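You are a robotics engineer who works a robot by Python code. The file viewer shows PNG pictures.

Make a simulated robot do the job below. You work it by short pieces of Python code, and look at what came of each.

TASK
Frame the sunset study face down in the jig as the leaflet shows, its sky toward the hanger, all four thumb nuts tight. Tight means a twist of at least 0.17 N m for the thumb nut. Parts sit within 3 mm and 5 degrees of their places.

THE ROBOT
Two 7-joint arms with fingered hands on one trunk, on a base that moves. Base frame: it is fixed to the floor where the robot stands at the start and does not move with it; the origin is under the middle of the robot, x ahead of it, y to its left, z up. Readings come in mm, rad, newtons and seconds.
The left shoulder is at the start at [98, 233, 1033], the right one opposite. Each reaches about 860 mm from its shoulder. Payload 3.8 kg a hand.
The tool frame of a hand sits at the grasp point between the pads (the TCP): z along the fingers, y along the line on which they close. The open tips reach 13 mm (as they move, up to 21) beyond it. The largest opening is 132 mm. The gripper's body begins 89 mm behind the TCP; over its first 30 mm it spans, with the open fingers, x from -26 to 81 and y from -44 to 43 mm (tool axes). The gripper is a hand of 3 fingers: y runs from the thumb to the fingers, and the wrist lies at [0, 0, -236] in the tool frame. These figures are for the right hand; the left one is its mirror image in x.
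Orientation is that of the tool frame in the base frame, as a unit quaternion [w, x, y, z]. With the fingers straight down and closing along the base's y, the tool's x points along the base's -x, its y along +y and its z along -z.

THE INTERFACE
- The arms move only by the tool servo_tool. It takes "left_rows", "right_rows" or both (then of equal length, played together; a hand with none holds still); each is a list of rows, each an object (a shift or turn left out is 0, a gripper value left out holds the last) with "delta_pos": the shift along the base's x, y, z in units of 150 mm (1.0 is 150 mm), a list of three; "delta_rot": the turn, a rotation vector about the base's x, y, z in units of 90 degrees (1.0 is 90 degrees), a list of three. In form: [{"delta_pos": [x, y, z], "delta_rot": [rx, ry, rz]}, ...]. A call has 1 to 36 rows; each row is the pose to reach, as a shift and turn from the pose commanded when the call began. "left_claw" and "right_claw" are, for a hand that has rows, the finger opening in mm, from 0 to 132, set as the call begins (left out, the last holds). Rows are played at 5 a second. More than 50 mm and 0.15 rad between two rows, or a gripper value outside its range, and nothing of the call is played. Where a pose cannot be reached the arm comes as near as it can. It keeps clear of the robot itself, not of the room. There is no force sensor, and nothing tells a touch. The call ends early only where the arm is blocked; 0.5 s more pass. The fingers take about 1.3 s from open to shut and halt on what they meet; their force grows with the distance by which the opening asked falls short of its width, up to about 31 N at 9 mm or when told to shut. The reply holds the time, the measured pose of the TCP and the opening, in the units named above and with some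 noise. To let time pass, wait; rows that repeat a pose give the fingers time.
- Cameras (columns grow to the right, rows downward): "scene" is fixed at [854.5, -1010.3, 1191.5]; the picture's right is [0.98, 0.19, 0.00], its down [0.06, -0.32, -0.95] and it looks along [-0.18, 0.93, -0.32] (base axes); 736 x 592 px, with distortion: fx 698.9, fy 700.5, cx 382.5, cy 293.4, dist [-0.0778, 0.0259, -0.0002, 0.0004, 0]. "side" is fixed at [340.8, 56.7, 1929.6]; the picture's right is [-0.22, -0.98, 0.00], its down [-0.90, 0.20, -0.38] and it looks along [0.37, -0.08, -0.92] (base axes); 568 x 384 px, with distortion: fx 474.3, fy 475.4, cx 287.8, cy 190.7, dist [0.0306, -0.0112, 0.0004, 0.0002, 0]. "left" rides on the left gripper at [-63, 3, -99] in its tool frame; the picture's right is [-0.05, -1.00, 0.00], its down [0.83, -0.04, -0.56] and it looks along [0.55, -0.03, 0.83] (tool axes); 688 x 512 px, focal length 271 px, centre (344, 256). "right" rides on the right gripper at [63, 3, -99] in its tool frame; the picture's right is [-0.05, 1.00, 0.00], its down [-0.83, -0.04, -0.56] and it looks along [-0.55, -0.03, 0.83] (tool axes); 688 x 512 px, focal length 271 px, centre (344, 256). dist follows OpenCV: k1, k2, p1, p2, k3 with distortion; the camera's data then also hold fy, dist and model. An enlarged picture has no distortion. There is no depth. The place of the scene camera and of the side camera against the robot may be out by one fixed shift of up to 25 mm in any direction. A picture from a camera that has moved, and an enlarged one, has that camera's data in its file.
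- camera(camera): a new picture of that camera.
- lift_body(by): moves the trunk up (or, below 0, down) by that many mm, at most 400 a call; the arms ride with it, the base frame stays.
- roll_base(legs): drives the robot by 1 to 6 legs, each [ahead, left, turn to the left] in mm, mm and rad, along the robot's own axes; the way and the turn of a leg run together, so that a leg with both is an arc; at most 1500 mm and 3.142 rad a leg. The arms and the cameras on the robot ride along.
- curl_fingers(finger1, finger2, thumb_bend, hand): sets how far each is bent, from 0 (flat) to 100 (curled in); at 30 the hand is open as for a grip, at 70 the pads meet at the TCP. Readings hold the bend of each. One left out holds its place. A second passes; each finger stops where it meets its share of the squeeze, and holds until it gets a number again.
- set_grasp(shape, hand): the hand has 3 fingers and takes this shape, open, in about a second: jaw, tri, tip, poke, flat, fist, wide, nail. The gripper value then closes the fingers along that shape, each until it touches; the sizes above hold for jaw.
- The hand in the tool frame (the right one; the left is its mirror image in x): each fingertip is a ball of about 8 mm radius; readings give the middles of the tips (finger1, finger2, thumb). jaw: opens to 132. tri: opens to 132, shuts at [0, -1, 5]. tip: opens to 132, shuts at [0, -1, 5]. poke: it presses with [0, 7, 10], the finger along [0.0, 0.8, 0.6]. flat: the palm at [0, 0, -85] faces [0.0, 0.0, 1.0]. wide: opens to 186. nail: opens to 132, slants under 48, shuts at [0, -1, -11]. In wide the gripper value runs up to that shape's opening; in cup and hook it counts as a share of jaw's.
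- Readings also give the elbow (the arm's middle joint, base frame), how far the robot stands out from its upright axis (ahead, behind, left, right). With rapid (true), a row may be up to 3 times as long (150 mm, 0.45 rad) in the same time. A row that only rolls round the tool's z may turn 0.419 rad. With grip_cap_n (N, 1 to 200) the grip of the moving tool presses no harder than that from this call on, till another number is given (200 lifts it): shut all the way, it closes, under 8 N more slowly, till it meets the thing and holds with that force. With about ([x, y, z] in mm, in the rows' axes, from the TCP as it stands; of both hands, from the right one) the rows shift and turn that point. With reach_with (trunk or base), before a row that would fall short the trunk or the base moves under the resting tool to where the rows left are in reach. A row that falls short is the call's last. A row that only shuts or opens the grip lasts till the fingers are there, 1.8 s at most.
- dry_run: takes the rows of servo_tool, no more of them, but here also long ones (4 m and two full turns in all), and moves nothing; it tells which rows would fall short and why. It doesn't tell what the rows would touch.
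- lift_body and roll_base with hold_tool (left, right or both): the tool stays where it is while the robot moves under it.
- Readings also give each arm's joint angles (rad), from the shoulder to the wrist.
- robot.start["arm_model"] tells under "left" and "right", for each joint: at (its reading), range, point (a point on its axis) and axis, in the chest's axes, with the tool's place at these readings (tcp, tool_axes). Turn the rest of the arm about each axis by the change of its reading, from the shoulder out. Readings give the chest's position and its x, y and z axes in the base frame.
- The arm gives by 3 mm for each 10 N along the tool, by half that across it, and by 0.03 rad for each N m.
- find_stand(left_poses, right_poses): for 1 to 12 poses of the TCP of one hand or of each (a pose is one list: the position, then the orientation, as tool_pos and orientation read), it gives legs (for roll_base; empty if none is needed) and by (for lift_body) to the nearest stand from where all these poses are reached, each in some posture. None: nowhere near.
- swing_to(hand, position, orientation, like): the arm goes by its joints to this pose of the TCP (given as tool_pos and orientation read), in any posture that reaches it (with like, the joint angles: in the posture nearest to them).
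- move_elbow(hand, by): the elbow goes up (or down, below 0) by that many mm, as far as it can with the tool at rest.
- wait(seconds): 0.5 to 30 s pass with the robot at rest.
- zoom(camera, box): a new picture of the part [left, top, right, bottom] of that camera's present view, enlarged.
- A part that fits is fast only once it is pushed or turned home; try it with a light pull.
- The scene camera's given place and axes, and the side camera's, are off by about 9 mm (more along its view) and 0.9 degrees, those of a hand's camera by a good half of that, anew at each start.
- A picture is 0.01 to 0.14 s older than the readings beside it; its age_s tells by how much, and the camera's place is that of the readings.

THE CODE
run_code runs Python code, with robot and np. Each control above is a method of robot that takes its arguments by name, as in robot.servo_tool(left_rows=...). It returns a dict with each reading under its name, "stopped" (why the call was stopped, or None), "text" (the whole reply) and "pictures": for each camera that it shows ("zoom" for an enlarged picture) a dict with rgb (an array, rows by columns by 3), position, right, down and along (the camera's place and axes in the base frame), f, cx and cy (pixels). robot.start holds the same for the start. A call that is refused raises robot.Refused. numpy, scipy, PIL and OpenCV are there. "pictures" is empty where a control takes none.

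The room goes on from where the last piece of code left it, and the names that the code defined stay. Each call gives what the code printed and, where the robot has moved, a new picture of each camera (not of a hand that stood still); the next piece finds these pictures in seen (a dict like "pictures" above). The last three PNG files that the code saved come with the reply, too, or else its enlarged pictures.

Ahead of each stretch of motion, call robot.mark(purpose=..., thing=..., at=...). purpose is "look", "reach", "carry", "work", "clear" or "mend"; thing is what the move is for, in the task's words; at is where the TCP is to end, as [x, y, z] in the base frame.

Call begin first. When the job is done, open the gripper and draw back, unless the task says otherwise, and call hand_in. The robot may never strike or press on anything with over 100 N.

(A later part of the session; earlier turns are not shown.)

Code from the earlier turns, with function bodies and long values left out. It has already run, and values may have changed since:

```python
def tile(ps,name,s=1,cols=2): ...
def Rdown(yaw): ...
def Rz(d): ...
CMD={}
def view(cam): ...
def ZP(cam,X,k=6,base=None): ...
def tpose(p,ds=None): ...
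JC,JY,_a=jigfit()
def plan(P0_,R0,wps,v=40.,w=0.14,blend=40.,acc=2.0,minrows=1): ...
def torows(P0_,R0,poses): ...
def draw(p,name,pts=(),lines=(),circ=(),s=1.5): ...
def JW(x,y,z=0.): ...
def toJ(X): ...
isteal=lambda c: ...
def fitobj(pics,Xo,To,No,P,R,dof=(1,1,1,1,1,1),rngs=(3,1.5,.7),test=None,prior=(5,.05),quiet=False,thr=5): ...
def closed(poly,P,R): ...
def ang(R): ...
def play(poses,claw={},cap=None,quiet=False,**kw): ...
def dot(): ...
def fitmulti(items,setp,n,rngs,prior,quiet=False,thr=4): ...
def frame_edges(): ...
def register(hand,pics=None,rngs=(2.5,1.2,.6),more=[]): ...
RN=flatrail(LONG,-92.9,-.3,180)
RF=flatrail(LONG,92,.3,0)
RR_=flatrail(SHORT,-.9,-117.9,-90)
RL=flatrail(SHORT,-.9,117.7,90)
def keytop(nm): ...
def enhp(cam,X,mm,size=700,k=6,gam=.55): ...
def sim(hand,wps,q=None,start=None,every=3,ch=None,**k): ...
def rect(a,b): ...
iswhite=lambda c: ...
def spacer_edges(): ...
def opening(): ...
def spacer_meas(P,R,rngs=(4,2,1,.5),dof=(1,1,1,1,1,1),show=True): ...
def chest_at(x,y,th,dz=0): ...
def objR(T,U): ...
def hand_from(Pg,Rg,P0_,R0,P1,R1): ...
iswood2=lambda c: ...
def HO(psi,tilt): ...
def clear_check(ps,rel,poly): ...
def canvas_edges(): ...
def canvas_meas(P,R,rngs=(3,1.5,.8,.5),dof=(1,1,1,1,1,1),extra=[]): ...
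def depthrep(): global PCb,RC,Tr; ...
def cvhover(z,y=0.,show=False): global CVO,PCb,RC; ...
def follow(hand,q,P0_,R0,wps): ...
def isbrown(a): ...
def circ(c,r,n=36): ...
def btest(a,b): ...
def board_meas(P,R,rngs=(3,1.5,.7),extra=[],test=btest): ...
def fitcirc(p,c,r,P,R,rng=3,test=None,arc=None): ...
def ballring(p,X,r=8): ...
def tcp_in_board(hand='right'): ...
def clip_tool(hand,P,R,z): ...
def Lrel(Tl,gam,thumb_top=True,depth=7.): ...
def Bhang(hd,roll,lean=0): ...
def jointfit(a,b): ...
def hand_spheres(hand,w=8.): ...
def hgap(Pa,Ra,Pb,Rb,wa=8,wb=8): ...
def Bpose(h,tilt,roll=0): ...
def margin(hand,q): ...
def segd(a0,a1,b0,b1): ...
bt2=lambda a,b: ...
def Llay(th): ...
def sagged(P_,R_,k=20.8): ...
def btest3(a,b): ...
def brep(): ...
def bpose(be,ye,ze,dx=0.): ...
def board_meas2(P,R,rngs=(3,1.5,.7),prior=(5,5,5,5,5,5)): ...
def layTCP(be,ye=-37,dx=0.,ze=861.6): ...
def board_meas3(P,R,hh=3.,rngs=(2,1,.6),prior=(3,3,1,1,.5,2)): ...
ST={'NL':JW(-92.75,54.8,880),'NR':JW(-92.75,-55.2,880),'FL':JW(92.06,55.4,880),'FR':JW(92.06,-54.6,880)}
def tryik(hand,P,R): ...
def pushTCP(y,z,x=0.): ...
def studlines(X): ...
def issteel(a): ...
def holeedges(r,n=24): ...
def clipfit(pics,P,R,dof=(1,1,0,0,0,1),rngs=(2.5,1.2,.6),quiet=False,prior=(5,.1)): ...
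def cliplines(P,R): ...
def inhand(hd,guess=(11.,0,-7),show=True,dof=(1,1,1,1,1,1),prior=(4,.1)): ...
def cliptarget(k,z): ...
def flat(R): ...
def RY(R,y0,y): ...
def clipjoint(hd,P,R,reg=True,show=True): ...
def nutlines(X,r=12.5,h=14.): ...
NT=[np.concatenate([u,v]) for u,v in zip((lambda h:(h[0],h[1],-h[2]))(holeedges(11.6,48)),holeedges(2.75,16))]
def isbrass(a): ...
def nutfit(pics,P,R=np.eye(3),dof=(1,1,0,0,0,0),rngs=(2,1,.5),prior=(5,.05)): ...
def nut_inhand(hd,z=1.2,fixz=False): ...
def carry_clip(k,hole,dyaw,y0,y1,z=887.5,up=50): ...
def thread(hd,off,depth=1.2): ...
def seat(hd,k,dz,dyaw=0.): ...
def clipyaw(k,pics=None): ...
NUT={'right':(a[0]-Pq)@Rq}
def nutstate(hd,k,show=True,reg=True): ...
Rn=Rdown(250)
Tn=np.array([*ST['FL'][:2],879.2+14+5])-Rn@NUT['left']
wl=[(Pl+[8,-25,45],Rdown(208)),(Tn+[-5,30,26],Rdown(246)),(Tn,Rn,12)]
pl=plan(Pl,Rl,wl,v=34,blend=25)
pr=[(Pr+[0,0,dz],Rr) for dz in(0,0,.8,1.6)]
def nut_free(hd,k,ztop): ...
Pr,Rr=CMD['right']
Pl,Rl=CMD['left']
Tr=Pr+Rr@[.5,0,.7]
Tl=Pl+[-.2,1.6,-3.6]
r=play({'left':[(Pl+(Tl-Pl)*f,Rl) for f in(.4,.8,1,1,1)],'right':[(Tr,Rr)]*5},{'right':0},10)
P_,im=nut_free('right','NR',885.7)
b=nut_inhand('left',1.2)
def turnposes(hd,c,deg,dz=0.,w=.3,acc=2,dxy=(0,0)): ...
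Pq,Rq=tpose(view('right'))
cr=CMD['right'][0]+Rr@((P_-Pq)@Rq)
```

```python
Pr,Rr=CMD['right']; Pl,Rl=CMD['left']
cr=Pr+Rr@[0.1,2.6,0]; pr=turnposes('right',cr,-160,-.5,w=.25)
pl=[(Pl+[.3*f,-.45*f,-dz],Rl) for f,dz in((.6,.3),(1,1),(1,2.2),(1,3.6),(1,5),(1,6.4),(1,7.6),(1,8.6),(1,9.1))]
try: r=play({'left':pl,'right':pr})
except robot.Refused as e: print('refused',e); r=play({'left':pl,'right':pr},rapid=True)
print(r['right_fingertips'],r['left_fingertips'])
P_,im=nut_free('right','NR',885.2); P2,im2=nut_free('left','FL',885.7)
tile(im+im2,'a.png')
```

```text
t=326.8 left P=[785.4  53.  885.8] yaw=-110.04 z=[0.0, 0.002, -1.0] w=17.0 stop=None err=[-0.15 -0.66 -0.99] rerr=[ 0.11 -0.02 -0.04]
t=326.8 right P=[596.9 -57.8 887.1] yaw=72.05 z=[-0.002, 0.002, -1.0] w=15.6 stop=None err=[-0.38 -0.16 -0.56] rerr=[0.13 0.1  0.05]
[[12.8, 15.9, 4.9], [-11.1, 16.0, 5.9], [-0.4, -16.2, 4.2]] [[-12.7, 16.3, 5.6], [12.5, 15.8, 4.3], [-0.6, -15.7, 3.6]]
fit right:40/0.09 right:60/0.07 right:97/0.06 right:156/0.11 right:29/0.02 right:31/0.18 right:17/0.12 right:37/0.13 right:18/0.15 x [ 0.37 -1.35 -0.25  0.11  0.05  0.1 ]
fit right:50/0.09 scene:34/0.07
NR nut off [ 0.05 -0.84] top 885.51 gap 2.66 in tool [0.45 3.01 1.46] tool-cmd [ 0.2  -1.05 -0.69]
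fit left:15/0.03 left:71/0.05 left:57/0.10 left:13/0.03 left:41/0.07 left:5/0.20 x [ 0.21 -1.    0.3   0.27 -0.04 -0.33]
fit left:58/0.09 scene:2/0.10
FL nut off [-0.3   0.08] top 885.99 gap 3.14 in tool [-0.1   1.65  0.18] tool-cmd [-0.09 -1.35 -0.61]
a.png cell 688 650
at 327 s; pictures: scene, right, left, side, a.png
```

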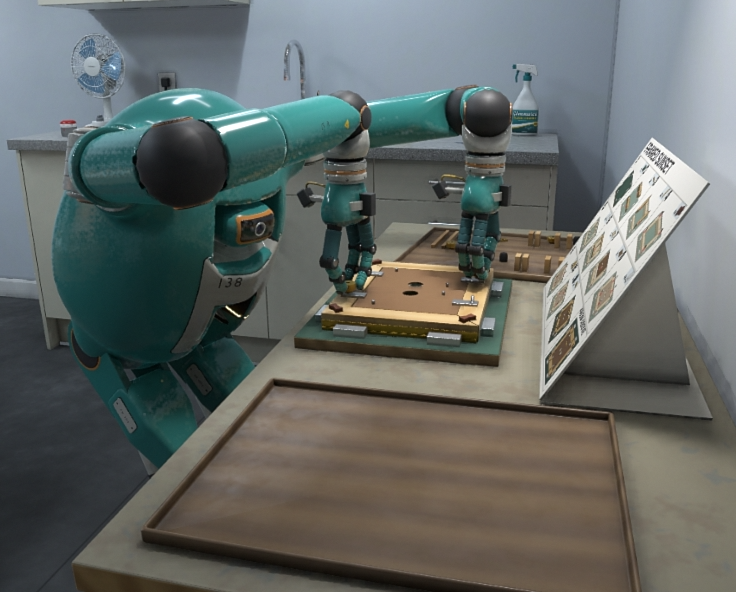

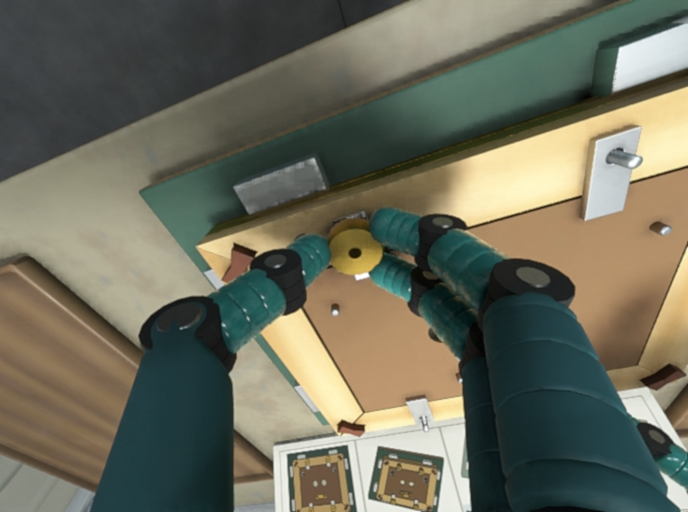

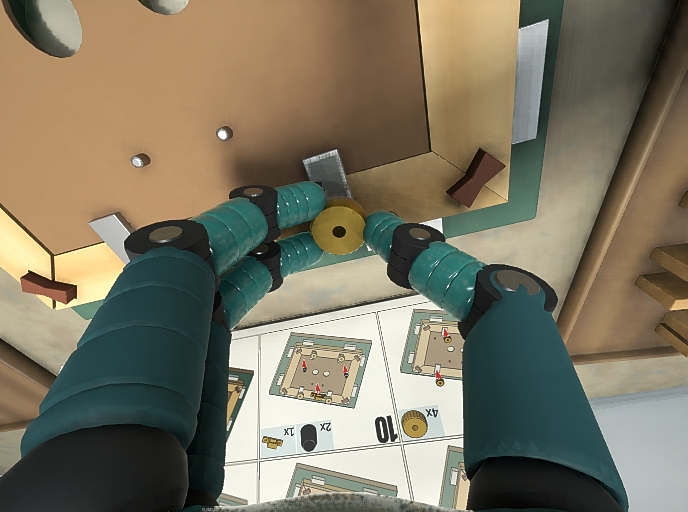

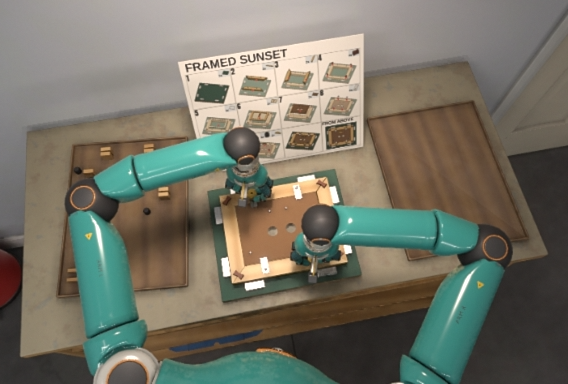

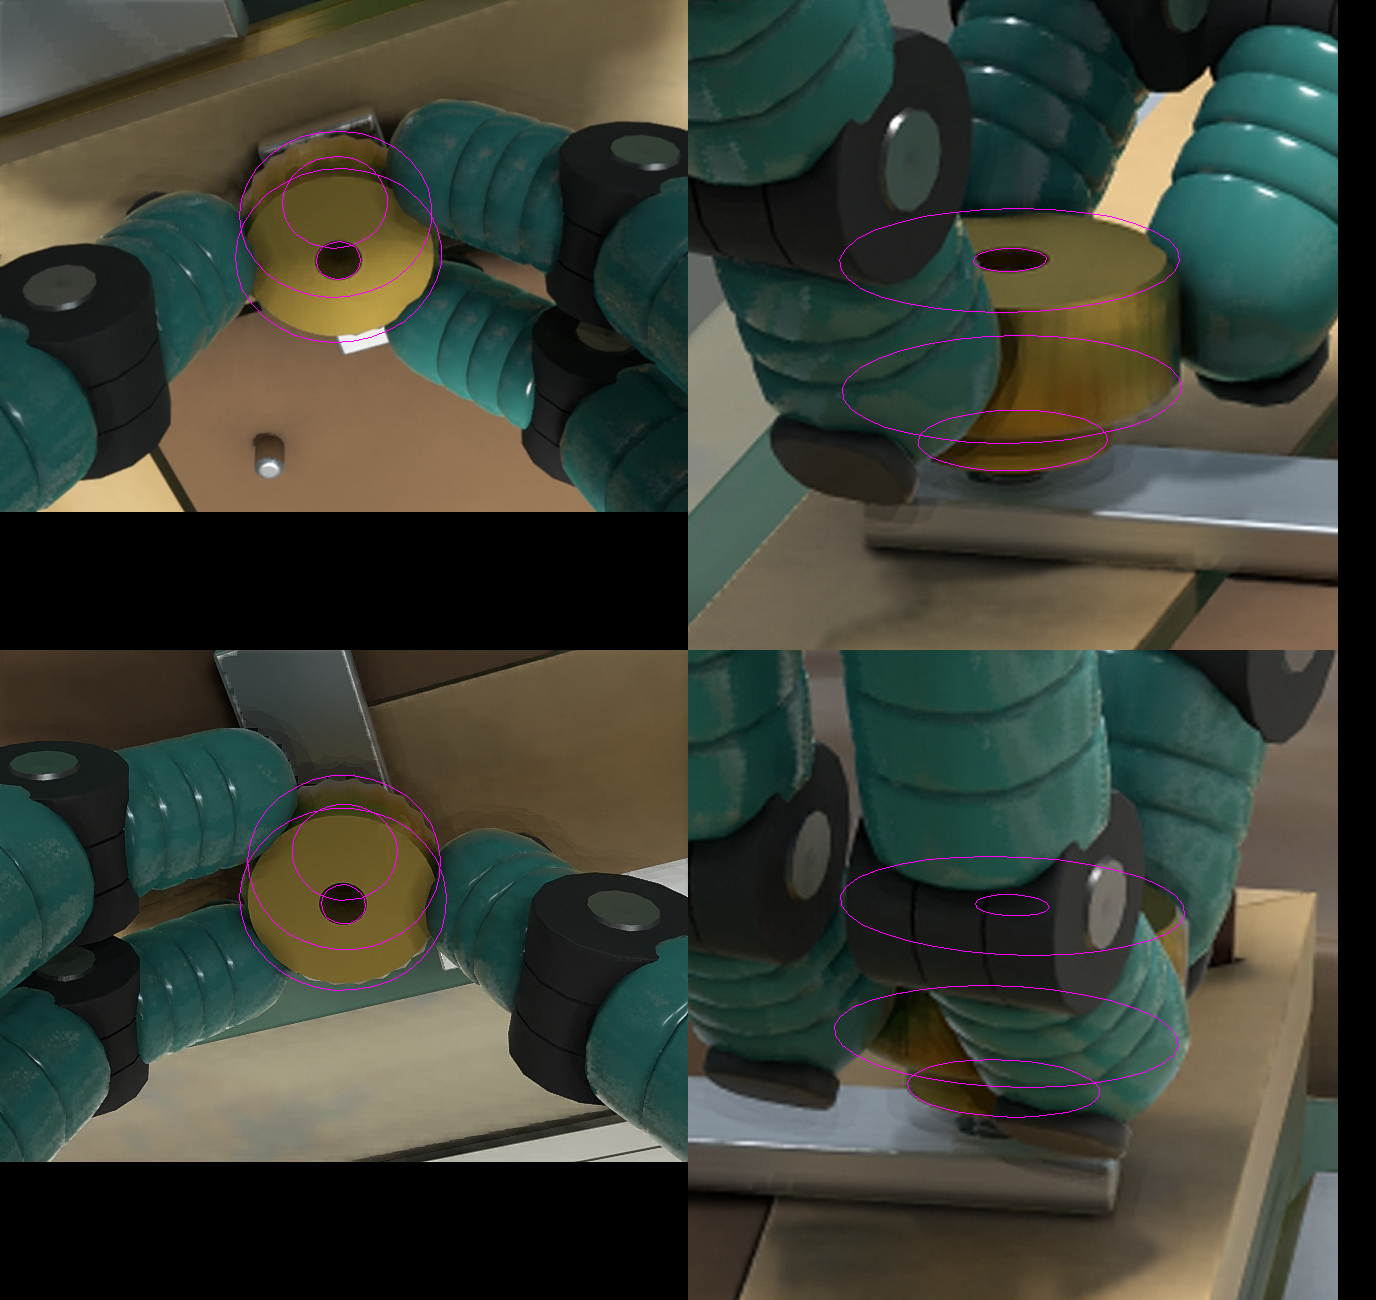

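```python
Pr,Rr=CMD['right']; Pl,Rl=CMD['left']
CC={'right':Pr+Rr@[0.1,2.6,0],'left':Pl+Rl@[0,1.9,0]}
pr=turnposes('right',CC['right'],-160,-.35,w=.16,dxy=(0,.5)); pl=turnposes('left',CC['left'],-320,-.4,w=.3)
print(len(pr),len(pl),min(hgap(*pl[min(i,len(pl)-1)],*pr[min(i,len(pr)-1)],20,20)[0] for i in range(max(len(pl),len(pr)))))
r=play({'left':pl,'right':pr})
print(r['right_fingertips'],r['left_fingertips'],r['right_joint angles'][6],r['left_joint angles'][6])
P_,im=nut_free('right','NR',885.0); P2,im2=nut_free('left','FL',885.1)
tile(im+im2,'a.png')
```

```text
20 21 40.8
t=331.4 left P=[783.1  54.  885.1] yaw=-70.19 z=[0.003, -0.006, -1.0] w=17.4 stop=None err=[-1.15  0.34 -1.29] rerr=[-0.32 -0.17 -0.19]
t=331.4 right P=[596.9 -52.1 887.9] yaw=-87.94 z=[-0.0, 0.002, -1.0] w=15.7 stop=None err=[-0.9  -0.06  0.59] rerr=[0.11 0.   0.06]
[[12.8, 15.9, 4.9], [-11.1, 16.0, 5.9], [-0.3, -16.7, 3.1]] [[-12.7, 16.3, 5.6], [12.5, 15.8, 4.3], [-0.6, -15.7, 3.6]] 2.833 -2.85
fit right:62/0.04 right:74/0.17 right:1/0.55 right:18/0.03 right:25/0.11 right:28/0.03 x [-0.5   0.07 -2.04  0.58  0.   -0.55]
fit right:53/0.04 scene:1/0.20
NR nut off [-0.68 -0.15] top 883.65 gap 0.8 in tool [0.1  2.57 2.21] tool-cmd [-0.73 -0.4  -1.43]
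fit left:65/0.05 left:73/0.05 left:17/0.01 left:18/0.46 left:24/0.06 left:1/0.04 left:15/0.01 left:19/0.02 x [ 0.67 -0.88  0.13  0.28 -0.66 -0.04]
fit left:50/0.06 scene:3/0.10
FL nut off [-0.52  0.04] top 885.73 gap 2.88 in tool [-0.05  1.82  0.16] tool-cmd [-0.26 -1.18 -0.51]
a.png cell 688 650
at 331 s; pictures: scene, right, left, side, a.png
```

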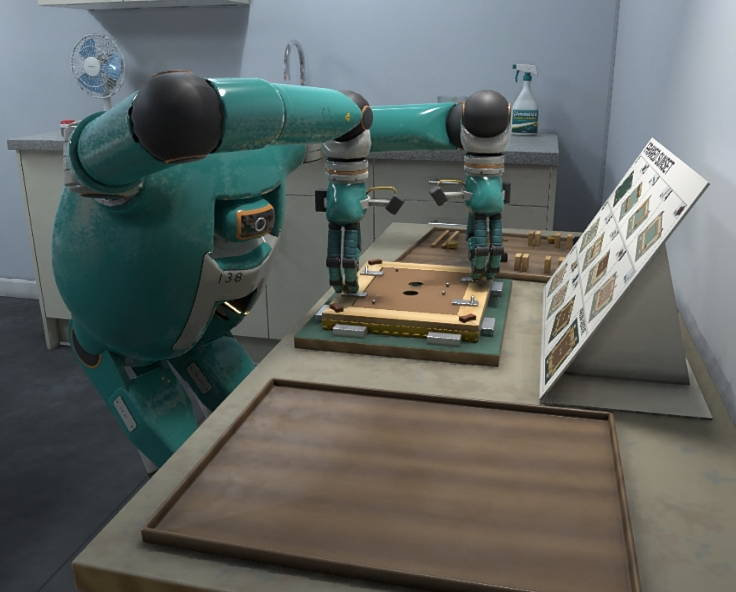

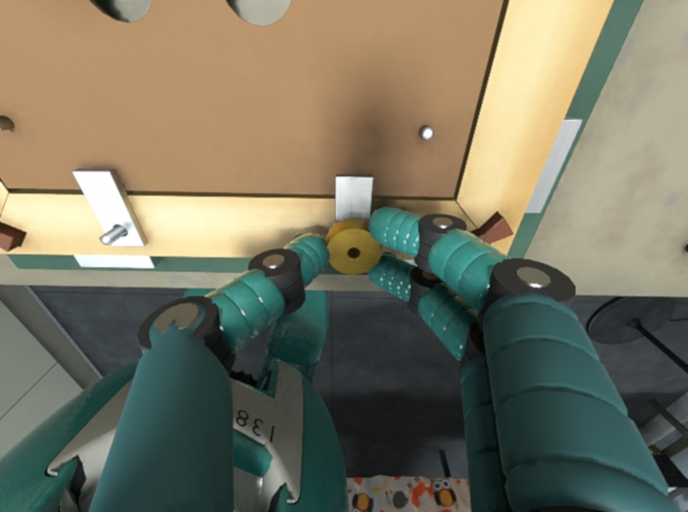

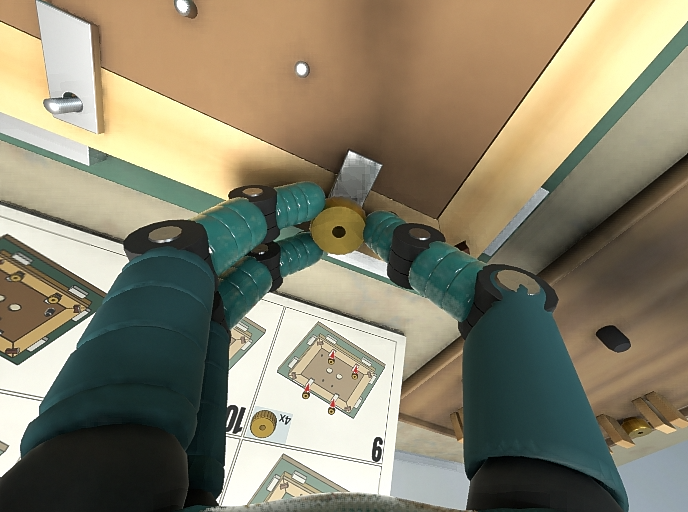

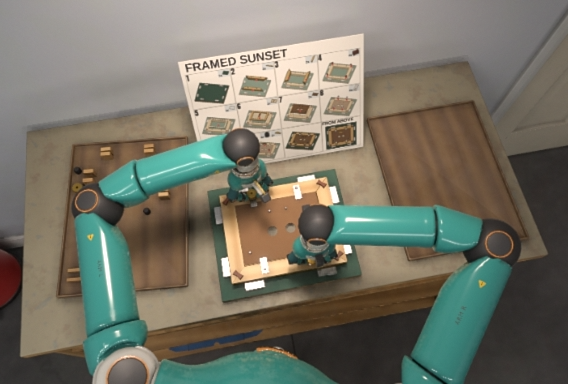

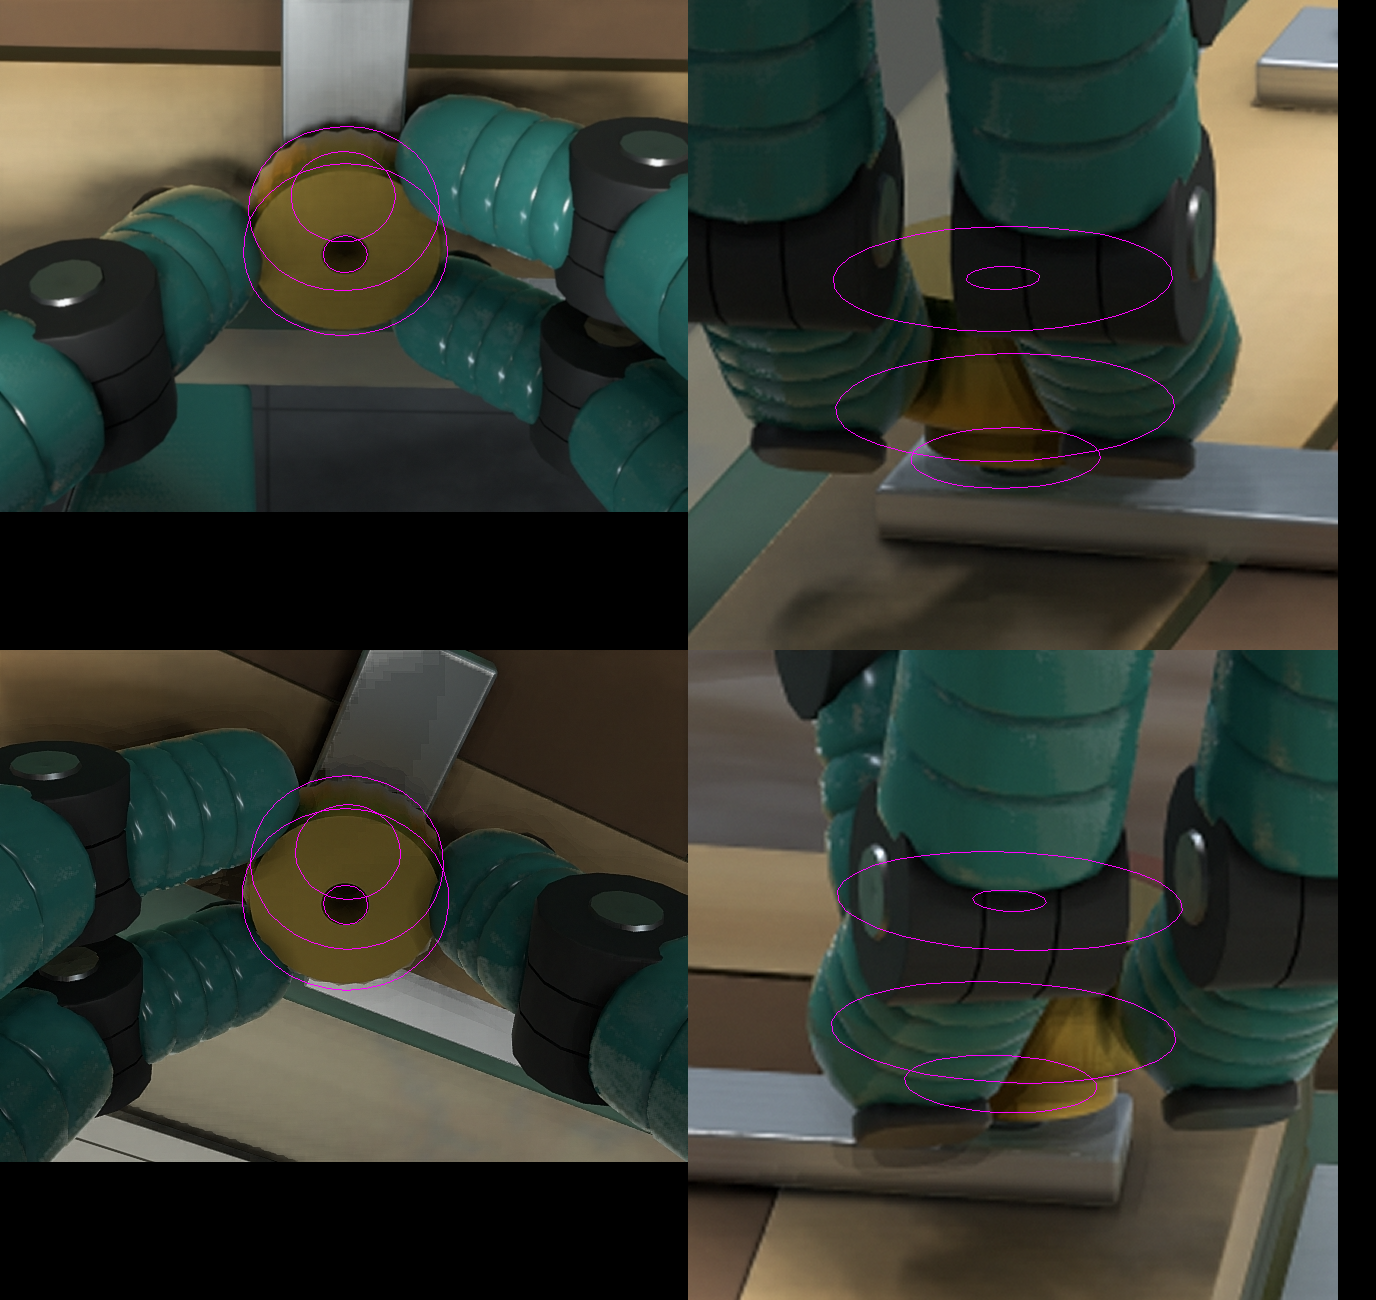

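```python
def nutgap(k,g0,show=False):
    """nut height from the fixed scene camera, the nut being on its stud"""
    X=np.array([*ST[k][:2],882.85+g0]); p=enhp('scene',X-[0,0,6],22,700,16,1.)
    h=holeedges(7.5,48); m=h[0][:,1]<-4; HB=(h[0][m]-[0,0,14],h[1][m],-h[2][m])
    tb=lambda a,b:isbrass(a) and a.sum()>b.sum()+12 and not isteal(b)
    th=lambda a,b:isbrass(a) and not isbrass(b) and not isteal(b)
    def setp(x): return X+[x[0],0,x[1]],np.eye(3)
    P_,_=fitmulti(lambda P,R:[(p,*NT,tb),(p,*HB,th)],setp,2,(1.2,.7,.4),np.array([1.,2.]),quiet=True,thr=3)
    print(k,'gap',(P_[2]-882.85).round(2),'dx',(P_[0]-X[0]).round(2))
    L=[closed(circ((0,0),11.6),P_,np.eye(3)),closed(circ((0,0),2.75,16),P_,np.eye(3)),P_+HB[0]]
    q=dict(p); q['rgb']=(255*(p['rgb']/255.)**.7).astype(np.uint8); q.pop('_f',None)
    return P_[2]-882.85,draw(q,None,lines=L,s=1)
def back(hands,deg=320,dz={},op=31):
    ps={hd:[CMD[hd]]*2+turnposes(hd,CC[hd],deg,dz.get(hd,0.),w=.41,acc=1.5) for hd in hands}
    return play(ps,{hd:op for hd in hands})
def stroke(hands,deg=320,cap=10,dz=None,w=.38):
    ps={hd:[CMD[hd]]*3+turnposes(hd,CC[hd],-deg,-deg/360*.75 if dz is None else dz,w=w) for hd in hands}
    return play(ps,{hd:0 for hd in hands},cap)
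CC['right']=CC['right']+[0,.5,0]
r=back(('left','right'),dz={'right':-.4,'left':.7})
g=[nutgap(k,2.2) for k in('NR','FL')]
for hd in('right','left'): nut_inhand(hd,1.5)
tile([x[1] for x in g],'a.png')
```

```text
t=336.2 left P=[785.   53.8 885.8] yaw=-109.92 z=[0.002, -0.0, -1.0] w=31.4 stop=None err=[-0.55  0.14 -1.29] rerr=[-0.02 -0.11  0.08]
t=336.2 right P=[598.6 -53.5 888. ] yaw=-127.70 z=[0.0, -0.0, -1.0] w=30.6 stop=None err=[-0.91 -0.98  1.09] rerr=[0.  0.  0.3]
NR gap 2.55 dx 0.78
FL gap 2.47 dx 0.36
fit right:64/0.01
right nut top in tool [-0.55  2.74  2.22] tilt [ 0.02 -0.26]
fit left:57/0.03
left nut top in tool [0.81 1.29 1.03] tilt [-0.9   0.27]
a.png cell 700 700
at 336 s; pictures: scene, right, left, side, a.png
```

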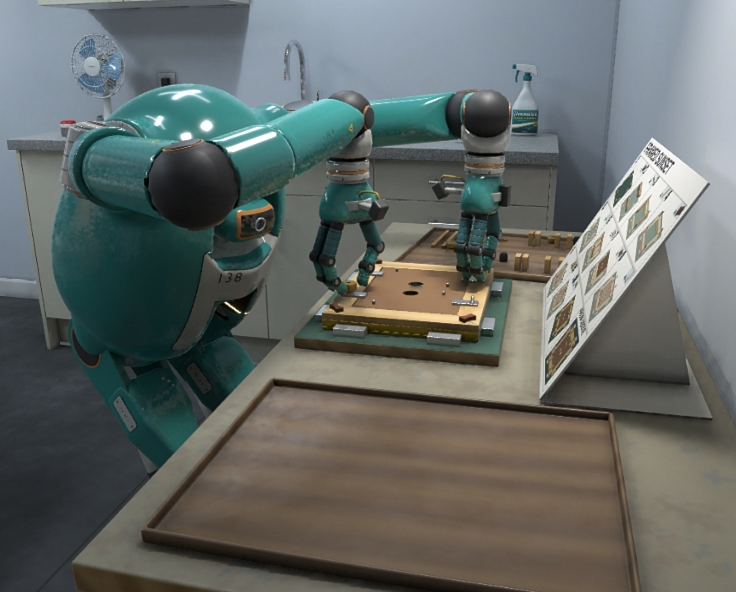

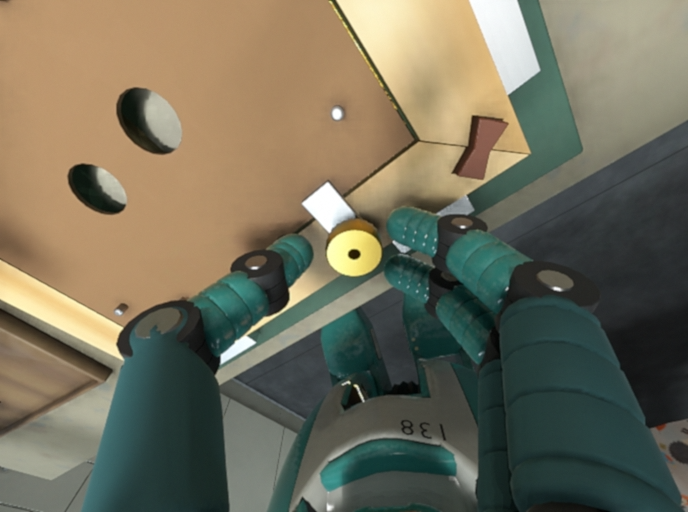

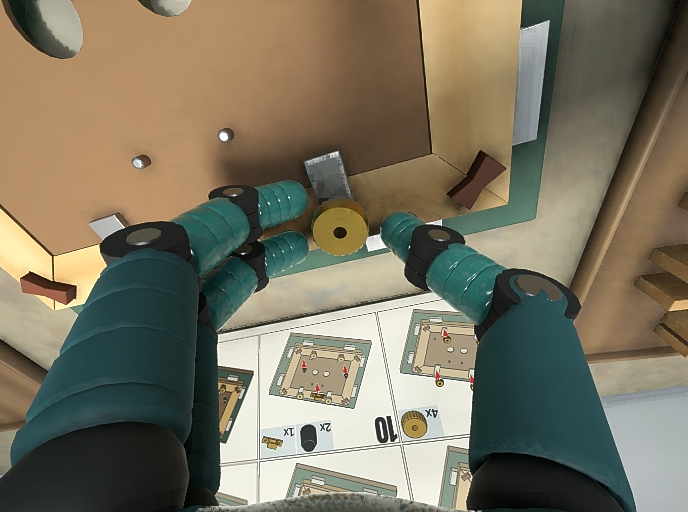

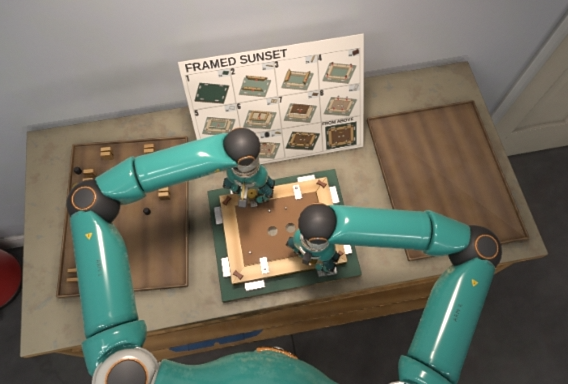

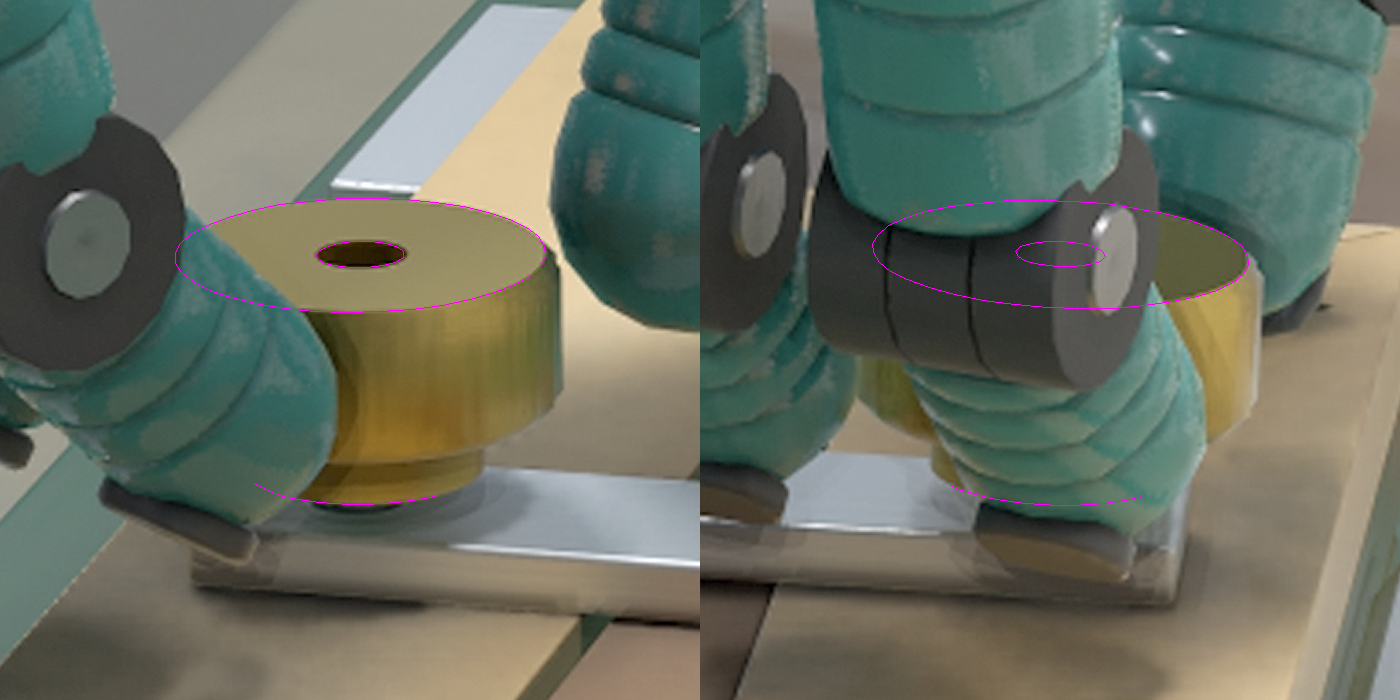

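```python
print([ (toJ(x[0]).round(2),round(ang(x[1])[0],2)) for x in (RN,RF,RR_,RL)])
```

```text
[(array([-92.75,  -0.22, 864.85]), np.float64(178.41)), (array([ 92.06,   0.38, 864.85]), np.float64(-1.7)), (array([  -0.47, -117.97,  864.85]), np.float64(-91.45)), (array([ -0.29, 117.55, 864.85]), np.float64(88.45))]
at 336 s; pictures: none, as the robot has not moved
```

```python
from PIL import Image
Image.fromarray(view('scene')['rgb']).save('a.png'); Image.fromarray(view('side')['rgb']).save('b.png')
Image.fromarray(np.hstack([view('left')['rgb'],view('right')['rgb']])).save('c.png')
```

```text
at 336 s; pictures: a.png, b.png, c.png
```

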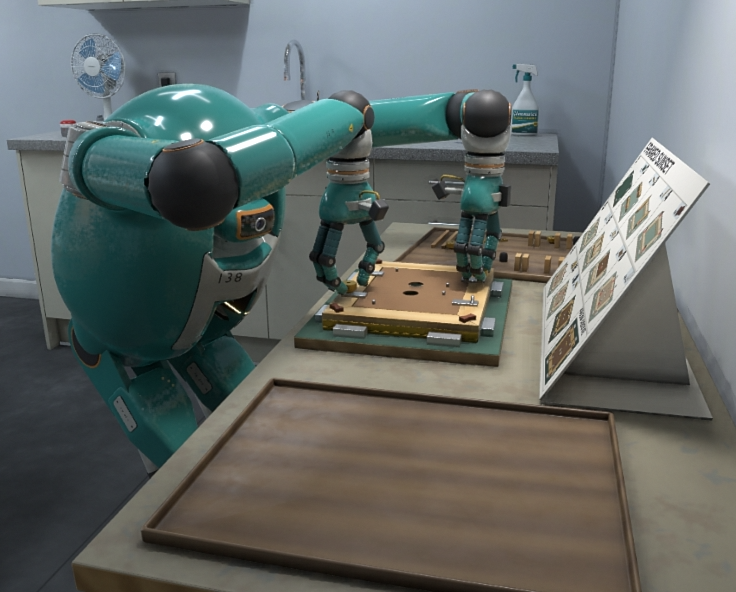

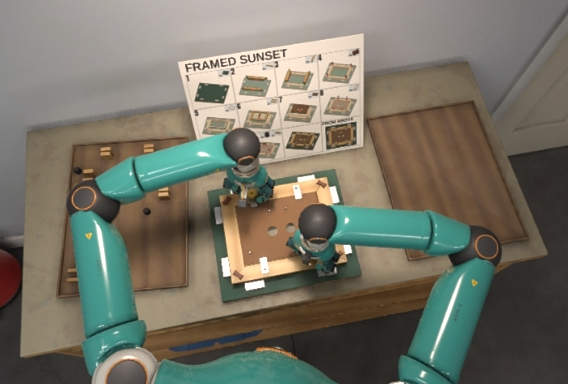

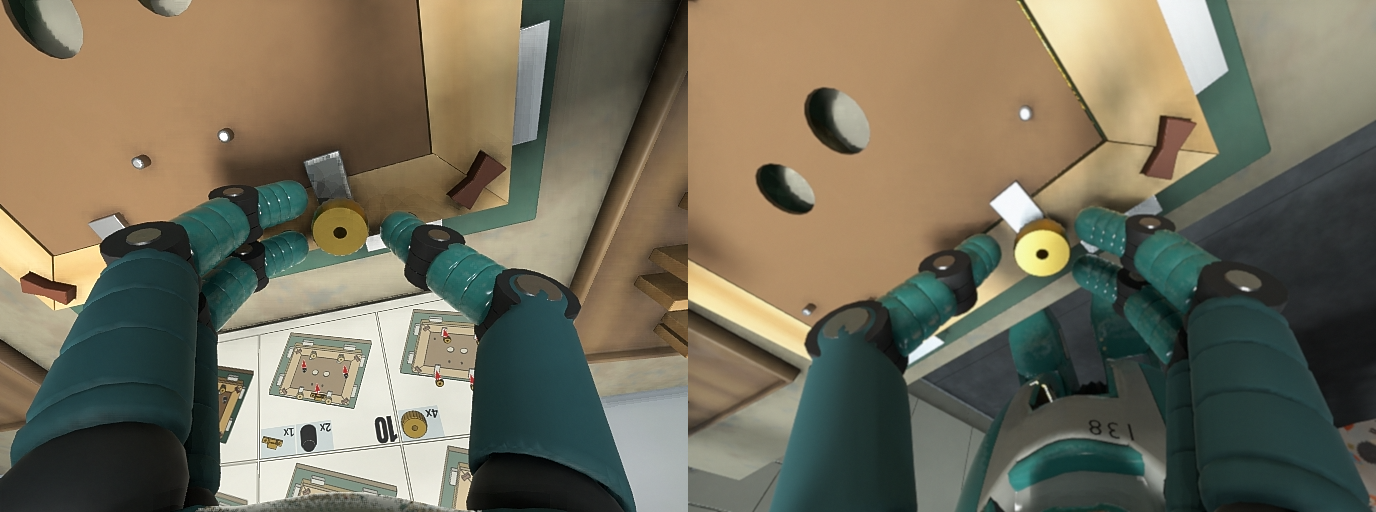

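```python
E=frame_edges()
def framefit(show=False):
    pics=[ZP('side',JW(a,b,864.85) if True else None,6) for a,b in((-90,-110),(-90,110),(90,-110),(90,110))]
    ps2=[ZP('scene',JW(a,b,864.85),6) for a,b in((-70,-110),(70,-110))]
    C=np.array([JC[0],JC[1],864.85])
    out=[]
    for pp in (pics,ps2,pics+ps2):
        P,R=fitobj(pp,E[0]-C,E[1],E[2],C,np.eye(3),dof=(1,1,0,0,0,1),rngs=(2,1,.6),test=lambda a,b:iswood2(a) and not isteal(b) and a.sum()>b.sum(),prior=(3,.05),thr=4)
        print((P-C)[:2],np.degrees(np.arctan2(R[1,0],R[0,0]))); out.append((P-C,R))
    return out
framefit()
g1,i1=nutgap('NR',2.3); g2,i2=nutgap('FL',2.3)
tile([i1,i2],'a.png')
```

```text
fit side:78/0.23 side:180/0.37 side:124/0.16 side:111/0.08
[0.74 0.5 ] 0.09836570497260474
fit scene:225/0.08 scene:237/0.05
[0.66 0.56] 0.08437949254499218
fit side:78/0.20 side:180/0.31 side:125/0.19 side:112/0.12 scene:224/0.09 scene:237/0.04
[0.67 0.51] 0.09091917874068706
NR gap 2.54 dx 0.79
FL gap 2.61 dx 0.11
a.png cell 700 700
at 336 s; pictures: a.png
```

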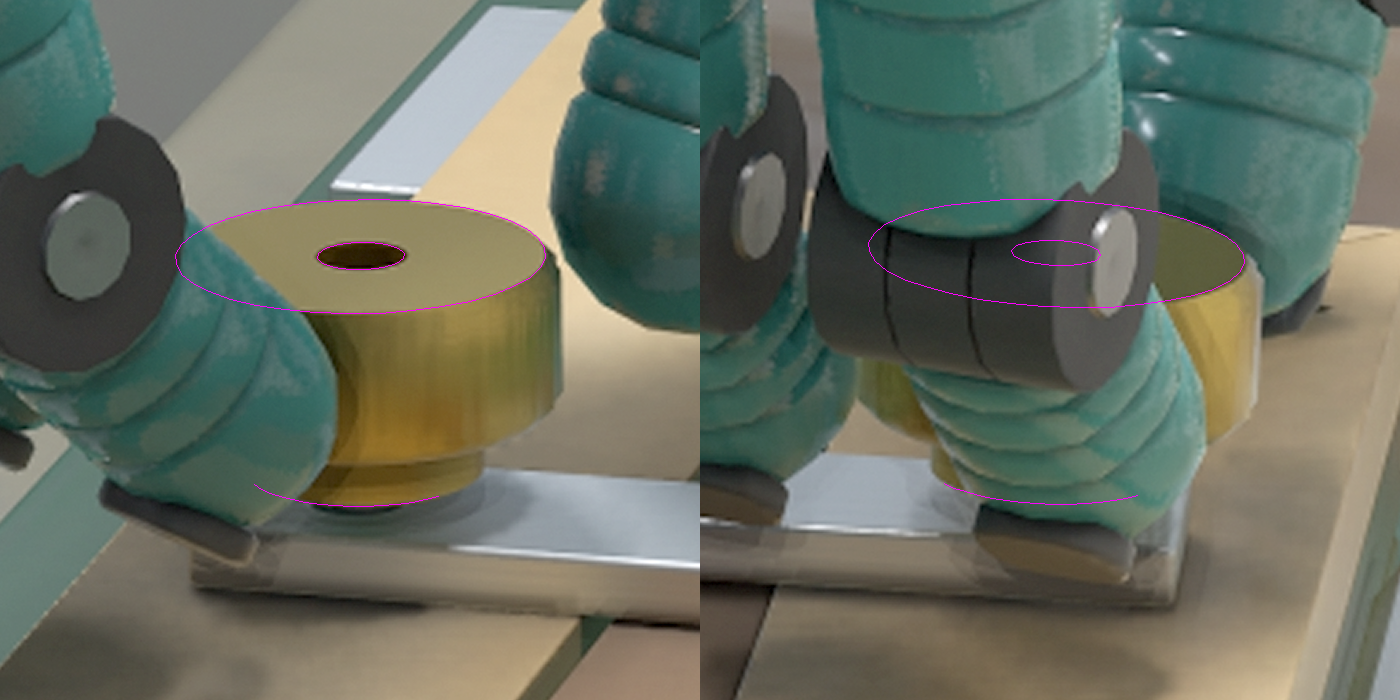

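```python
def shiftmodel(d,deg):
    global RN,RF,RR_,RL
    C=np.array([JC[0],JC[1],0.]); D=Rz(deg); d=np.array([d[0],d[1],0.])
    f=lambda X:C+d+D@(X-C)
    RN,RF,RR_,RL=[(f(P),D@R) for P,R in (RN,RF,RR_,RL)]
    for k in ST: ST[k]=f(ST[k])
shiftmodel((.67,.51),.09); print(ST)
g1,i1=nutgap('NR',2.3); g2,i2=nutgap('FL',2.3)
a=nut_free('right','NR',885.2); b=nut_free('left','FL',885.2)
tile(a[1]+b[1],'a.png')
```

```text
{'NL': array([601.48,  55.49, 879.2 ]), 'NR': array([598.68, -54.48, 879.2 ]), 'FL': array([785.68,  51.37, 879.2 ]), 'FR': array([782.87, -58.59, 879.2 ])}
NR gap 2.42 dx -0.06
FL gap 2.09 dx 0.04
fit right:1/0.04 right:81/0.14 right:72/0.11 right:13/0.04 right:32/0.12 right:27/0.05 right:7/0.32 x [ 1.13  0.85 -1.02  0.18 -0.02 -0.08]
fit right:64/0.05 scene:37/0.06
NR nut off [0.07 0.38] top 885.15 gap 2.3 in tool [-0.28  2.76  1.75] tool-cmd [1.16 0.43 0.  ]
fit left:16/0.07 left:74/0.06 left:56/0.12 left:14/0.04 left:44/0.11 left:9/0.07 x [ 0.49 -1.23 -0.86  0.08 -0.04  0.02]
fit left:60/0.06 scene:7/0.05
FL nut off [-0.13  0.21] top 884.98 gap 2.13 in tool [0.51 1.28 0.48] tool-cmd [-0.05 -0.71 -1.62]
a.png cell 688 650
at 336 s; pictures: a.png
```

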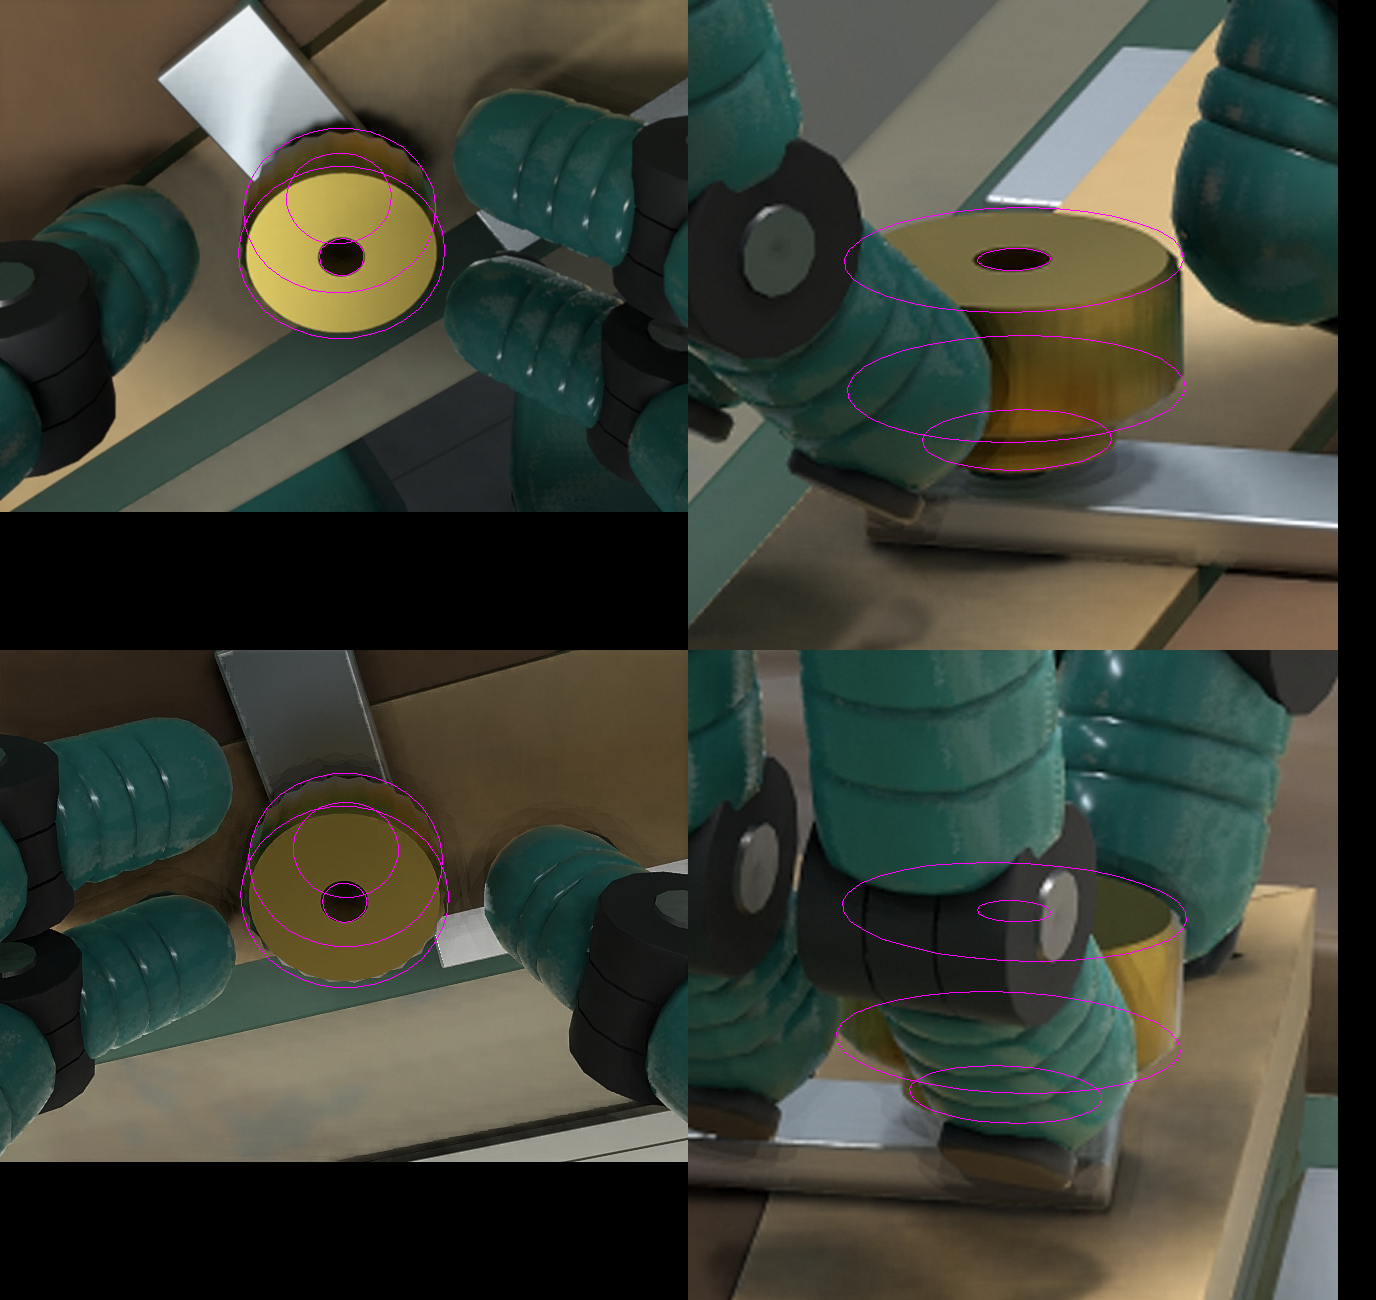

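```python
def stroke(hands,deg=320,cap=10,dz={},w=.38):
    ps={hd:[CMD[hd]]*3+turnposes(hd,CC[hd],-deg,dz.get(hd,-deg/360*.75),w=w) for hd in hands}
    return play(ps,{hd:0 for hd in hands},cap)
robot.mark(purpose='work',thing='thumb nuts',at=[float(v) for v in CMD['right'][0]])
H2=('left','right')
r=stroke(H2,320,10,dz={'left':-.3,'right':-.65})
print(r['left_fingertips'],r['right_fingertips'])
r=back(H2,dz={'left':.5,'right':0})
g1,i1=nutgap('NR',1.6); g2,i2=nutgap('FL',1.4)
a=nut_free('right','NR',884.5); b=nut_free('left','FL',884.3)
tile([i1,i2],'a.png')
```

```text
t=341.8 left P=[782.7  52.2 885.7] yaw=-69.96 z=[0.002, -0.002, -1.0] w=18.5 stop=None err=[-1.55 -1.46 -1.09] rerr=[-0.09 -0.13  0.04]
t=341.8 right P=[598.2 -53.3 884.8] yaw=-88.05 z=[-0.002, -0.0, -1.0] w=17.2 stop=None err=[ 0.4  -1.26 -1.46] rerr=[-0.    0.11 -0.05]
[[-12.3, 15.0, 4.3], [12.7, 16.1, 4.8], [-0.5, -17.1, 2.7]] [[11.2, 15.6, 4.8], [-12.3, 16.9, 5.3], [-0.4, -16.1, 4.2]]
t=346.7 left P=[785.7  53.4 887.3] yaw=-110.28 z=[-0.0, -0.002, -1.0] w=30.8 stop=None err=[ 0.15 -0.26  0.01] rerr=[-0.11  0.02 -0.28]
t=346.7 right P=[598.4 -52.4 885. ] yaw=-127.92 z=[0.0, -0.0, -1.0] w=31.1 stop=None err=[-1.11  0.12 -1.26] rerr=[0.   0.   0.08]
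NR gap 1.28 dx -0.87
FL gap 1.49 dx 0.05
fit right:2/0.02 right:82/0.08 right:70/0.07 right:15/0.01 right:27/0.05 right:26/0.33 right:5/0.20 x [1.46 0.98 0.   0.13 0.01 0.01]
fit right:64/0.03 scene:38/0.11
NR nut off [-0.03 -0.64] top 884.4 gap 1.55 in tool [1.29 3.86 0.58] tool-cmd [ 0.49  1.24 -1.26]
fit left:20/0.08 left:63/0.08 left:58/0.14 left:15/0.05 left:44/0.14 left:10/0.13 x [ 1.63 -0.53 -0.64 -0.03 -0.02  0.15]
fit left:58/0.08 scene:6/0.05
FL nut off [-0.05 -0.04] top 884.26 gap 1.41 in tool [-0.17  1.81  2.65] tool-cmd [ 0.85 -0.68 -0.38]
a.png cell 700 700
at 347 s; pictures: scene, side, a.png
```

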